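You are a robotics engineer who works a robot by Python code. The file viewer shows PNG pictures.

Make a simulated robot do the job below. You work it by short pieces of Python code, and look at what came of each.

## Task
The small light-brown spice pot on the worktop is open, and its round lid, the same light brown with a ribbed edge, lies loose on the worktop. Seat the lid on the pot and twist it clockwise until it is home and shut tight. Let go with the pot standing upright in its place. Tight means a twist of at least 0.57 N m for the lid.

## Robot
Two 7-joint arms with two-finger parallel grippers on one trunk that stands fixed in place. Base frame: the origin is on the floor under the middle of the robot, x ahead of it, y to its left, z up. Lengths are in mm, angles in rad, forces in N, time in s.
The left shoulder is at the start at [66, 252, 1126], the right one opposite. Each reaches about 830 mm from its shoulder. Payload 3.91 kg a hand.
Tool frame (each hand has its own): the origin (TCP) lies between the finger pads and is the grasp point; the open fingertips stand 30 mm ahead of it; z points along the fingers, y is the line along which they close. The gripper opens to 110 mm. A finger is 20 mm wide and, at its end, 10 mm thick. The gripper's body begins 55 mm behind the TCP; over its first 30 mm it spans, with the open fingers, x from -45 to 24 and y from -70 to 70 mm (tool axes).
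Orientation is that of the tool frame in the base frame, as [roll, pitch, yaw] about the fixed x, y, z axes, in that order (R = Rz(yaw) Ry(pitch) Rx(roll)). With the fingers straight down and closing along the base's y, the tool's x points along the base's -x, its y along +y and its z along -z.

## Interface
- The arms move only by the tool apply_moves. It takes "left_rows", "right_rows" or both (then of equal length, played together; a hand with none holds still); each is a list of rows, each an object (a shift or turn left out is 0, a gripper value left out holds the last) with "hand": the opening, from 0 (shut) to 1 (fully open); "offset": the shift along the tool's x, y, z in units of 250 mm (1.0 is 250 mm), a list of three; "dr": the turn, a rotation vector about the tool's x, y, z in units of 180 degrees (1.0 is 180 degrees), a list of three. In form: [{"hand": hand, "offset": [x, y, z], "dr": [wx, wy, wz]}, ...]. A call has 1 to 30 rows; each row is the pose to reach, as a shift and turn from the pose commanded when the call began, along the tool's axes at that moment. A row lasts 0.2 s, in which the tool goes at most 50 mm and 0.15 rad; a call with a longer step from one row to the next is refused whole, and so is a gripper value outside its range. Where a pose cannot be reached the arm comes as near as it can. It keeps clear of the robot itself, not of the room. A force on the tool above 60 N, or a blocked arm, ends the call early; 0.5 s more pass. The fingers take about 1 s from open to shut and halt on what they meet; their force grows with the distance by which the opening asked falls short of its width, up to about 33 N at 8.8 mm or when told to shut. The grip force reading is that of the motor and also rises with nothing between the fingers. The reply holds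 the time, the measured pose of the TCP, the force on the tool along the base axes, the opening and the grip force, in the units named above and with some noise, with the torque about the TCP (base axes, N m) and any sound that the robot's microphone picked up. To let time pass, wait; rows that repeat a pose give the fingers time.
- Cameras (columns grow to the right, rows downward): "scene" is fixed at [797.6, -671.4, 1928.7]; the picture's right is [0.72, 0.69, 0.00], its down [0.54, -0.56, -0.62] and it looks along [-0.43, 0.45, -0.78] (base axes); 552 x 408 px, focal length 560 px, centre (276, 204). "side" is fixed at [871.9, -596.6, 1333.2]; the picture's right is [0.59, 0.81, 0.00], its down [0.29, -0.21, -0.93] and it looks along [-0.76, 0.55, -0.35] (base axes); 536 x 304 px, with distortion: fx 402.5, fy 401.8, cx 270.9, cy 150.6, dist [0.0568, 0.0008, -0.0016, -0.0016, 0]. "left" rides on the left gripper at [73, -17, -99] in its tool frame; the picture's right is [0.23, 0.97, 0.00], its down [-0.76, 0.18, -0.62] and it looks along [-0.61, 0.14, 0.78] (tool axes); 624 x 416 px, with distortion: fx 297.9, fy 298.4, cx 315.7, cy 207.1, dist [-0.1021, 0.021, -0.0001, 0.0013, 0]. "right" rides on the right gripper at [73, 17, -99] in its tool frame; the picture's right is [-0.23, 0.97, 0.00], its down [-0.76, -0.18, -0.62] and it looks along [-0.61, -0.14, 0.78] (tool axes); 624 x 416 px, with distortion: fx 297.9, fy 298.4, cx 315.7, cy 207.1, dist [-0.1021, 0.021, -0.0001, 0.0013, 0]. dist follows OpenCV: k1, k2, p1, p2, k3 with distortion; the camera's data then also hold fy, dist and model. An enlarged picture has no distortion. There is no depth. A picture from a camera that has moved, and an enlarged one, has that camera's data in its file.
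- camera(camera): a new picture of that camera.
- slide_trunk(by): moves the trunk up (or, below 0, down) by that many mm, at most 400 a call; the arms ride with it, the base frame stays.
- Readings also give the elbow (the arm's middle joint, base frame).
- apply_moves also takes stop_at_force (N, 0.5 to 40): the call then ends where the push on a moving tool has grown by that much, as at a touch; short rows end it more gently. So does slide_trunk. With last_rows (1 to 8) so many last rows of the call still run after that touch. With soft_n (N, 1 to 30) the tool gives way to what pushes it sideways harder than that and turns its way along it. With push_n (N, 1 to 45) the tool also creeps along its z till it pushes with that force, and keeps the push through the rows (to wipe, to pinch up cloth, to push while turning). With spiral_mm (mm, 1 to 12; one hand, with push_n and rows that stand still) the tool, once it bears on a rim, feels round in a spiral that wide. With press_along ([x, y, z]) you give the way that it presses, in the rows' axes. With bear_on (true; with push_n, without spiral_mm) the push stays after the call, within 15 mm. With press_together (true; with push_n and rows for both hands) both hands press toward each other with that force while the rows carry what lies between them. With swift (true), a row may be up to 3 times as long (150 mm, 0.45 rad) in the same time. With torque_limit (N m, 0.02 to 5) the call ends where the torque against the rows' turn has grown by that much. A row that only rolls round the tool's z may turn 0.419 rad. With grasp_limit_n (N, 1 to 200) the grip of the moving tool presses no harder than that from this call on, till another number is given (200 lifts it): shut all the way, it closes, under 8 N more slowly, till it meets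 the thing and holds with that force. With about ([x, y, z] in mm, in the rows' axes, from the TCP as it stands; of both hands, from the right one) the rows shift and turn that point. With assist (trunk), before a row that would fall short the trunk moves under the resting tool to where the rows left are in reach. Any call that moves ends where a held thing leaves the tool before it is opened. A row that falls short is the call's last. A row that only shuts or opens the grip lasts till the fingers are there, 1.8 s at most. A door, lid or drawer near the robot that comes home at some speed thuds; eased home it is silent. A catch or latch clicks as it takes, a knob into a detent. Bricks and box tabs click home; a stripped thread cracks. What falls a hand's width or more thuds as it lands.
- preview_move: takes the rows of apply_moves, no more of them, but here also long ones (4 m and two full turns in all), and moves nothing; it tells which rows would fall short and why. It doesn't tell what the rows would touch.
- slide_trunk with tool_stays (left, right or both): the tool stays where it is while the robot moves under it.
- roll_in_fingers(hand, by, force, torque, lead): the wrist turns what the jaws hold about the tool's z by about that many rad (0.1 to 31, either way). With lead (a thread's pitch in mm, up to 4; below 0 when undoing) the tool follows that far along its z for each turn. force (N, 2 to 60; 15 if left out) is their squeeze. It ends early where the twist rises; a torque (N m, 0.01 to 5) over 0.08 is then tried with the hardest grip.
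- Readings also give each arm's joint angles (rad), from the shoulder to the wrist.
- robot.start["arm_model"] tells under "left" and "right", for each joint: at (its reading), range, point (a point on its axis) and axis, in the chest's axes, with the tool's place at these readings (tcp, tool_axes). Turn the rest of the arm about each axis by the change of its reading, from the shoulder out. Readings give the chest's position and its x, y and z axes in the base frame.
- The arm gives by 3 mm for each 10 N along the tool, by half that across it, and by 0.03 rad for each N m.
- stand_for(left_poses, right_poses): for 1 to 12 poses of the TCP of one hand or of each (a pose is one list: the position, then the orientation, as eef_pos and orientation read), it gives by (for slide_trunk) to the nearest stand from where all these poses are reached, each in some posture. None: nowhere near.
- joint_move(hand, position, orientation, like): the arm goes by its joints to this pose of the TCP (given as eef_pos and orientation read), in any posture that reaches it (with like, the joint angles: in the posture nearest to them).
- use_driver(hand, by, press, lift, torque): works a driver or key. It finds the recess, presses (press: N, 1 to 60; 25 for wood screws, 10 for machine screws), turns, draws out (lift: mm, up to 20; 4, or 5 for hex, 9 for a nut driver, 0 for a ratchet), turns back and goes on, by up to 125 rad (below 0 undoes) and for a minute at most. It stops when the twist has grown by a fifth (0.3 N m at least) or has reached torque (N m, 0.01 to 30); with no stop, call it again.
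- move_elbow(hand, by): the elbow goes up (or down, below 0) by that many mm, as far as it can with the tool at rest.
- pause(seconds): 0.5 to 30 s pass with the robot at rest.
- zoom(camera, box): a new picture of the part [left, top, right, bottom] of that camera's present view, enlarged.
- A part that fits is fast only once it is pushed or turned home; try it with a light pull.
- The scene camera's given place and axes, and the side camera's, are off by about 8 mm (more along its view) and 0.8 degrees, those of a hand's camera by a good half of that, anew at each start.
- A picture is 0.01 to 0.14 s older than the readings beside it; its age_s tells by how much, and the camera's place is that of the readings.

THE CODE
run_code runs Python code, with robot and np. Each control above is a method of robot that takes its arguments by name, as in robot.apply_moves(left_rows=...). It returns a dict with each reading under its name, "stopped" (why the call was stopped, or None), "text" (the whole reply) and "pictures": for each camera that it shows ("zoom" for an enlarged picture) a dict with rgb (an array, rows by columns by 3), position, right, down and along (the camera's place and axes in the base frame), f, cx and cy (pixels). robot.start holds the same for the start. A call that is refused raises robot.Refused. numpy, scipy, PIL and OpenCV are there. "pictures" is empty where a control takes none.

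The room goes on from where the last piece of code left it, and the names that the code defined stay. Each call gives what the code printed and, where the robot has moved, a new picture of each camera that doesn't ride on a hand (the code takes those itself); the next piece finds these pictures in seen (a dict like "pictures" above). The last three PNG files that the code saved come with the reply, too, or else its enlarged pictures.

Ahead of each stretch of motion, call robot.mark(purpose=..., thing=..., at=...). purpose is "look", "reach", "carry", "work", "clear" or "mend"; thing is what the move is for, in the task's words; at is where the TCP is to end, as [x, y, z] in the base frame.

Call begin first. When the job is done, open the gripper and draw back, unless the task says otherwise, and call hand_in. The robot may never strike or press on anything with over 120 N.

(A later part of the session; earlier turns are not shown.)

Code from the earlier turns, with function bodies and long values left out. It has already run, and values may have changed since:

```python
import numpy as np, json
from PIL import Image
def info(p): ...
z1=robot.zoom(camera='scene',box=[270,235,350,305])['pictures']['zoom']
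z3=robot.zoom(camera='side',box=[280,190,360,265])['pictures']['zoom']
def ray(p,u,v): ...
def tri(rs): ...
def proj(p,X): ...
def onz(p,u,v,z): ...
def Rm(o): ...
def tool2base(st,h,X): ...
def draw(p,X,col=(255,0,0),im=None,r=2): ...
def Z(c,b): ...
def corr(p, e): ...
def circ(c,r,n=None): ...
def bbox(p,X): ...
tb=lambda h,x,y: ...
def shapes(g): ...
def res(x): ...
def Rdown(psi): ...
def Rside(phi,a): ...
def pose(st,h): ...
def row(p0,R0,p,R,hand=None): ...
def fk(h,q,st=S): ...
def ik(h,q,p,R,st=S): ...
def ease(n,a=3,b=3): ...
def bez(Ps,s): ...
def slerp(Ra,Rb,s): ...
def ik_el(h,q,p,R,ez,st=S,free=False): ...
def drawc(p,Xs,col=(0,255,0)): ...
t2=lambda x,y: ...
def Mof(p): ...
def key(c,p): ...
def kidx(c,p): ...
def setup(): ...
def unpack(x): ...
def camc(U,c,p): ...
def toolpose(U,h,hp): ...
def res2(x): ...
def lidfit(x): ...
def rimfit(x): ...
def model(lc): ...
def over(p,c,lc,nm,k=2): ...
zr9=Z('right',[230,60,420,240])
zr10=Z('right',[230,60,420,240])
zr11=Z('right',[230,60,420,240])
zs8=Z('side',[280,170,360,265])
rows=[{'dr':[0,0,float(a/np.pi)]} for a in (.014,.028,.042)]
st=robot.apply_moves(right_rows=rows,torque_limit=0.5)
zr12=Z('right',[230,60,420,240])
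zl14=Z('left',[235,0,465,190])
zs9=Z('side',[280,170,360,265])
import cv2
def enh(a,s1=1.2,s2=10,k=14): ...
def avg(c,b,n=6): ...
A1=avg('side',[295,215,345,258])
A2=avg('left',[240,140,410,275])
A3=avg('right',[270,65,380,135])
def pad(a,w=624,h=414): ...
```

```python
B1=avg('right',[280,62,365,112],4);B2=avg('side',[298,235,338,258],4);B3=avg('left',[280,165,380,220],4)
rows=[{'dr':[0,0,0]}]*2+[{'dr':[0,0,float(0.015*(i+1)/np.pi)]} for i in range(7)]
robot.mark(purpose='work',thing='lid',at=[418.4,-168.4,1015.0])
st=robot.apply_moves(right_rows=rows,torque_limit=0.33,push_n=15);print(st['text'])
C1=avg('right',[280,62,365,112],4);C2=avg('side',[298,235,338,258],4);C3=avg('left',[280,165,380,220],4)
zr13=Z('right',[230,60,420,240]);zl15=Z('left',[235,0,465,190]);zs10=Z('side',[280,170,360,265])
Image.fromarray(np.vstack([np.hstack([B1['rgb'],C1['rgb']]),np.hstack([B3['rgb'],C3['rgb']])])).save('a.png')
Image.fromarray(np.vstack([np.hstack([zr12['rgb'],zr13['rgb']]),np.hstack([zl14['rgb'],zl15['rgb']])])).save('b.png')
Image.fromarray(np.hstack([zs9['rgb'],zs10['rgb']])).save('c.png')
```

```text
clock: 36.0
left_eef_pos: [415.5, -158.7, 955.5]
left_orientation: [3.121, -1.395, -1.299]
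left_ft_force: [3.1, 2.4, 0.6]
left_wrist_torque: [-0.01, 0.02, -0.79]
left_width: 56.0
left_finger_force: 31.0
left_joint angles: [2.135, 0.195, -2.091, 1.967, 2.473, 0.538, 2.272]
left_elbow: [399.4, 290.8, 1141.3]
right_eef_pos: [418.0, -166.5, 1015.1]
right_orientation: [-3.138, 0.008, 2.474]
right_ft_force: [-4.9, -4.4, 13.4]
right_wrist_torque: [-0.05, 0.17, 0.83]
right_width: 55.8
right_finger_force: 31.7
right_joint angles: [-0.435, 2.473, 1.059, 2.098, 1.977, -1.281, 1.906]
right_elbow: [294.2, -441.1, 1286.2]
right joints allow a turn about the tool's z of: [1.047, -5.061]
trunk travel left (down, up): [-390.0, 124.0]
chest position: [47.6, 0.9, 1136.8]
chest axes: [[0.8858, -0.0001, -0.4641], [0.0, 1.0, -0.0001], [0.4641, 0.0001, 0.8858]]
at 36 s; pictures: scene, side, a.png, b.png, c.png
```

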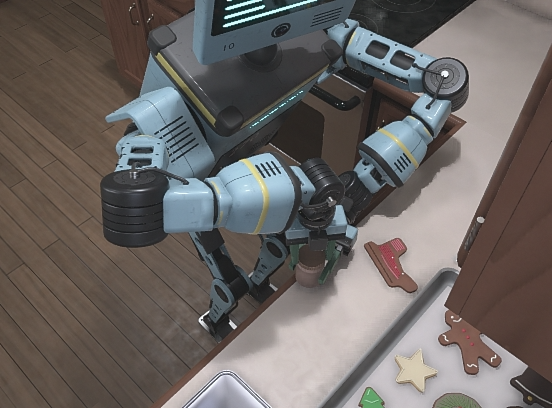

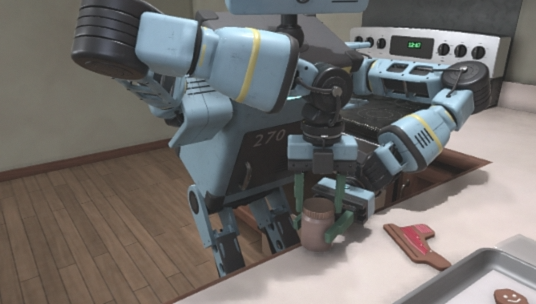

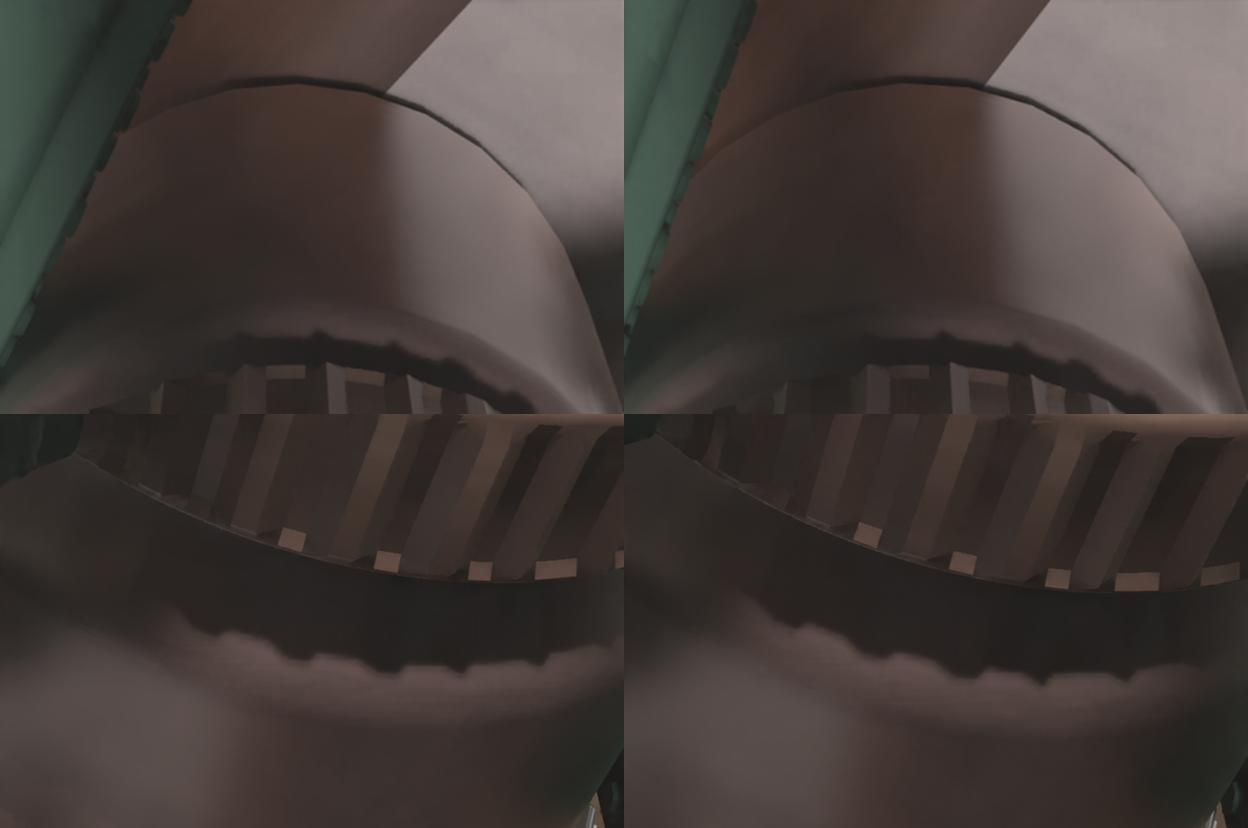

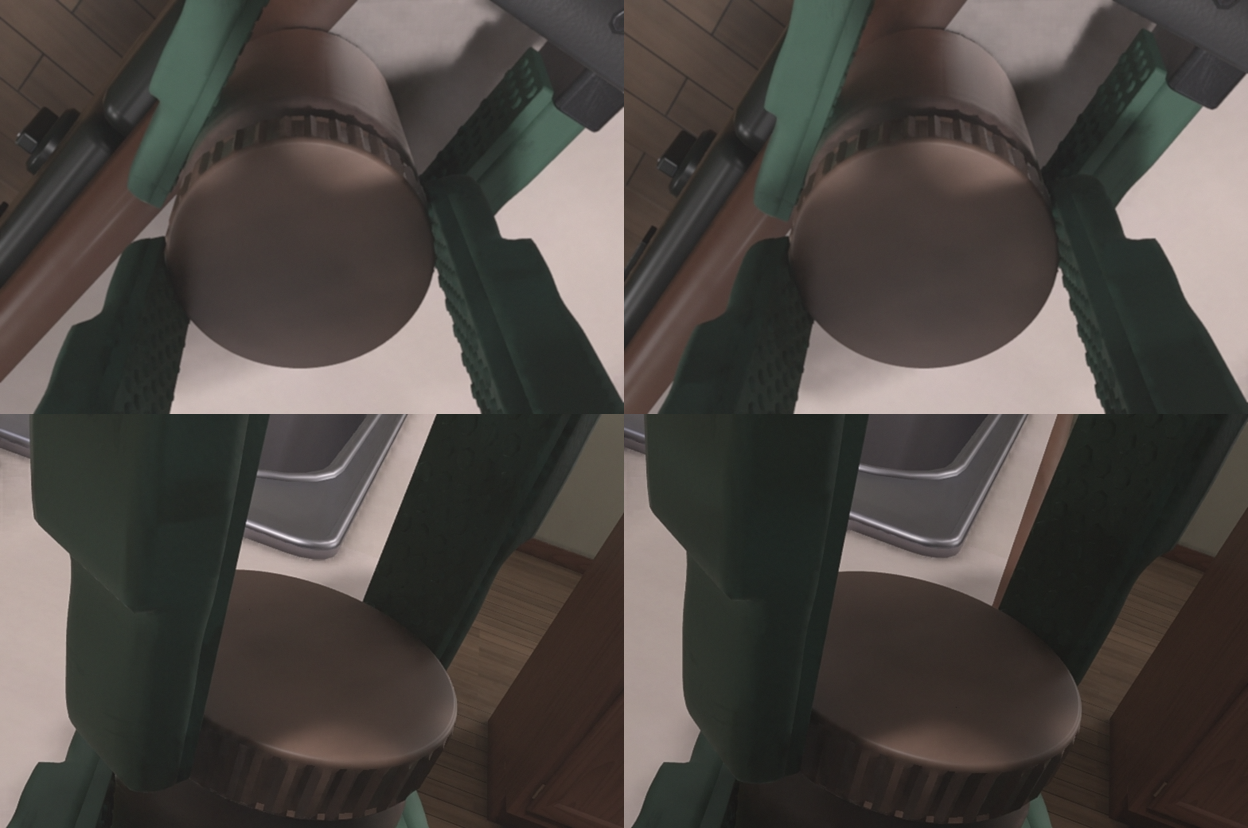

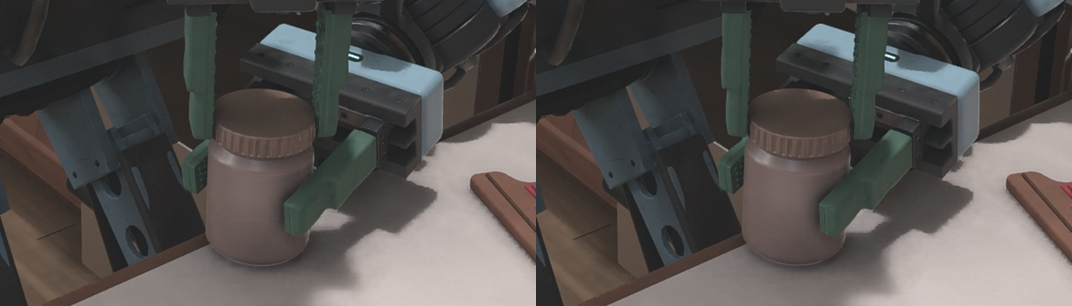

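```python
p0,R0=pose(st,'right');end=p0+[0,-70,110]
rows=[{'hand':0.70}]+[row(p0,R0,bez([p0,p0+[0,0,75],end],s),R0,0.70+0.3*max(0,(s-.3)/.7)) for s in ease(8,2,2)]
for r in rows:r['hand']=float(min(1,r['hand']))
pv=robot.preview_move(right_rows=rows)['text'];print(pv);assert 'every row' in pv
robot.mark(purpose='clear',thing='lid',at=[float(v) for v in end])
st=robot.apply_moves(right_rows=rows);print(st['text']);assert not st['stopped']
p0,R0=pose(st,'left');end=p0-100*R0[:,2]+[0,0,55]
rows=[{'hand':0.75}]+[row(p0,R0,bez([p0,p0-70*R0[:,2],end],s),R0,min(1,0.80+0.5*s)) for s in ease(8,2,2)]
pv=robot.preview_move(left_rows=rows)['text'];print(pv);assert 'every row' in pv
robot.mark(purpose='clear',thing='spice pot',at=[float(v) for v in end])
st=robot.apply_moves(left_rows=rows);print(st['text'])
e1=Z('side',[280,190,360,265]);e2=Z('scene',[270,235,350,305]);e3=robot.camera(camera='left')['pictures']['left']
Image.fromarray(np.hstack([z3['rgb'],e1['rgb']])).save('a.png');Image.fromarray(np.hstack([z1['rgb'],e2['rgb']])).save('b.png');Image.fromarray(e3['rgb']).save('c.png')
```

```text
every row is in reach
clock: 38.9
left_eef_pos: [416.7, -160.3, 955.7]
left_orientation: [3.124, -1.395, -1.283]
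left_ft_force: [-0.6, 0.5, 0.6]
left_wrist_torque: [0.02, -0.03, 0.04]
left_width: 56.0
left_finger_force: 30.5
left_joint angles: [2.143, 0.183, -2.1, 1.976, 2.505, 0.572, 2.257]
left_elbow: [397.5, 286.5, 1139.7]
right_eef_pos: [418.7, -239.5, 1117.4]
right_orientation: [3.135, 0.0, 2.457]
right_ft_force: [-0.6, 0.1, -0.4]
right_wrist_torque: [0.04, 0.0, -0.01]
right_width: 109.9
right_finger_force: 0.1
right_joint angles: [-0.241, 2.281, 1.108, 2.005, 2.133, -1.553, 1.696]
right_elbow: [233.8, -484.2, 1297.1]
right joints allow a turn about the tool's z of: [1.571, -4.887]
trunk travel left (down, up): [-390.0, 124.0]
chest position: [49.0, 0.3, 1135.8]
chest axes: [[0.8856, 0.0001, -0.4644], [0.0, 1.0, 0.0001], [0.4644, -0.0001, 0.8856]]
every row is in reach
clock: 41.3
left_eef_pos: [388.7, -63.2, 1027.8]
left_orientation: [3.119, -1.394, -1.275]
left_ft_force: [0.2, 1.4, -0.5]
left_wrist_torque: [-0.02, 0.0, 0.0]
left_width: 110.0
left_finger_force: 0.1
left_joint angles: [2.367, 0.501, -2.124, 2.321, 2.564, 0.529, 2.238]
left_elbow: [359.3, 388.7, 1204.5]
right_eef_pos: [418.8, -239.0, 1117.1]
right_orientation: [3.137, 0.0, 2.457]
right_ft_force: [0.4, -0.4, 0.2]
right_wrist_torque: [-0.04, 0.0, 0.01]
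right_width: 109.9
right_finger_force: 0.0
right_joint angles: [-0.237, 2.283, 1.11, 2.005, 2.135, -1.555, 1.698]
right_elbow: [233.8, -484.2, 1297.1]
left joints allow a turn about the tool's z of: [5.76, -1.047]
trunk travel left (down, up): [-390.0, 124.0]
chest position: [48.1, 0.3, 1134.8]
chest axes: [[0.8847, 0.0, -0.4661], [0.0, 1.0, 0.0], [0.4661, 0.0, 0.8847]]
at 41 s; pictures: scene, side, a.png, b.png, c.png
```

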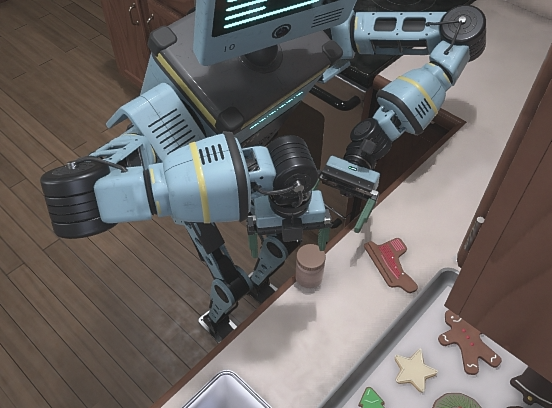

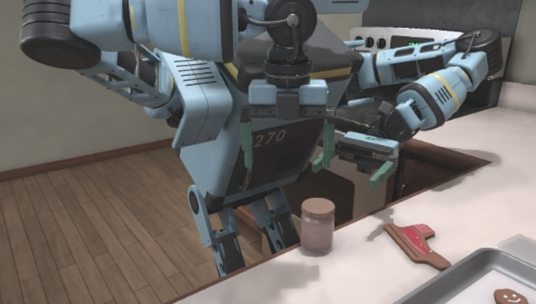

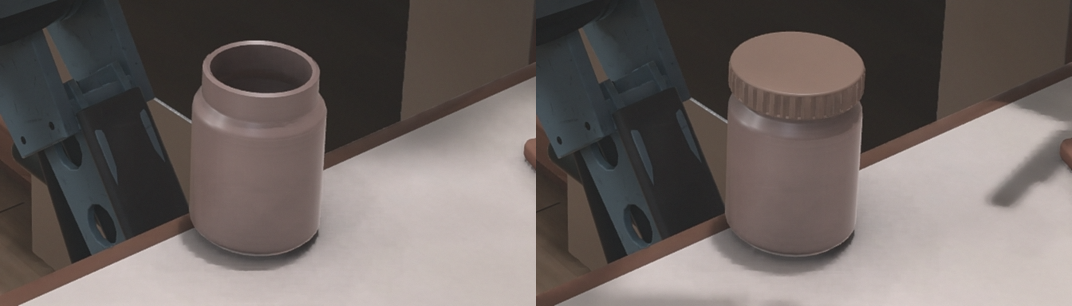

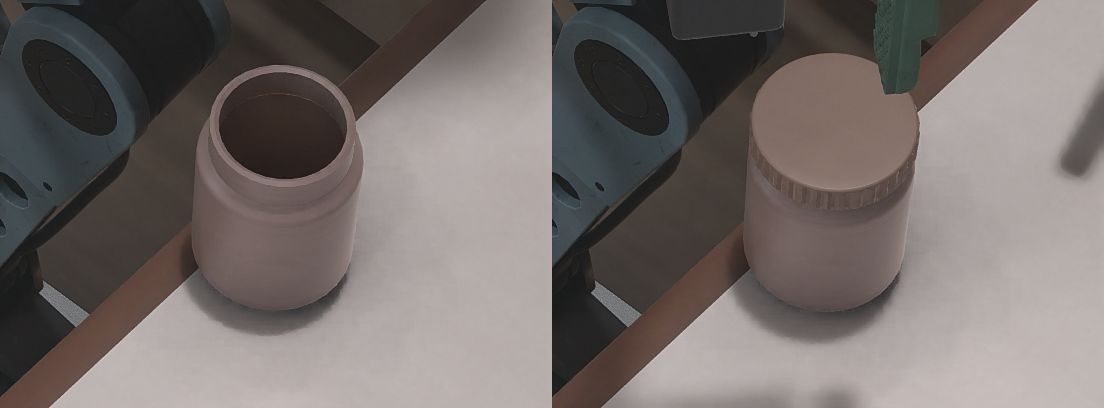

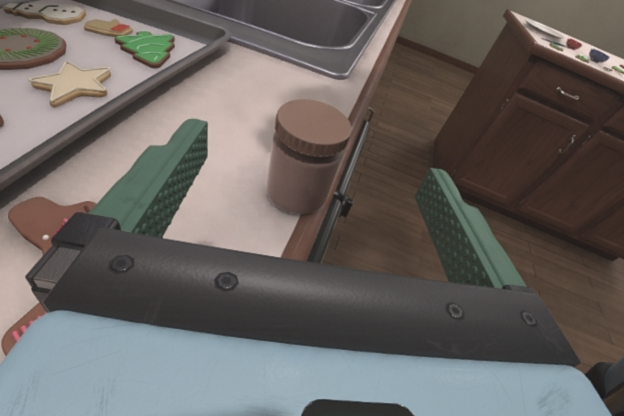

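Request:
hand_in()

```text
Handed in.
```

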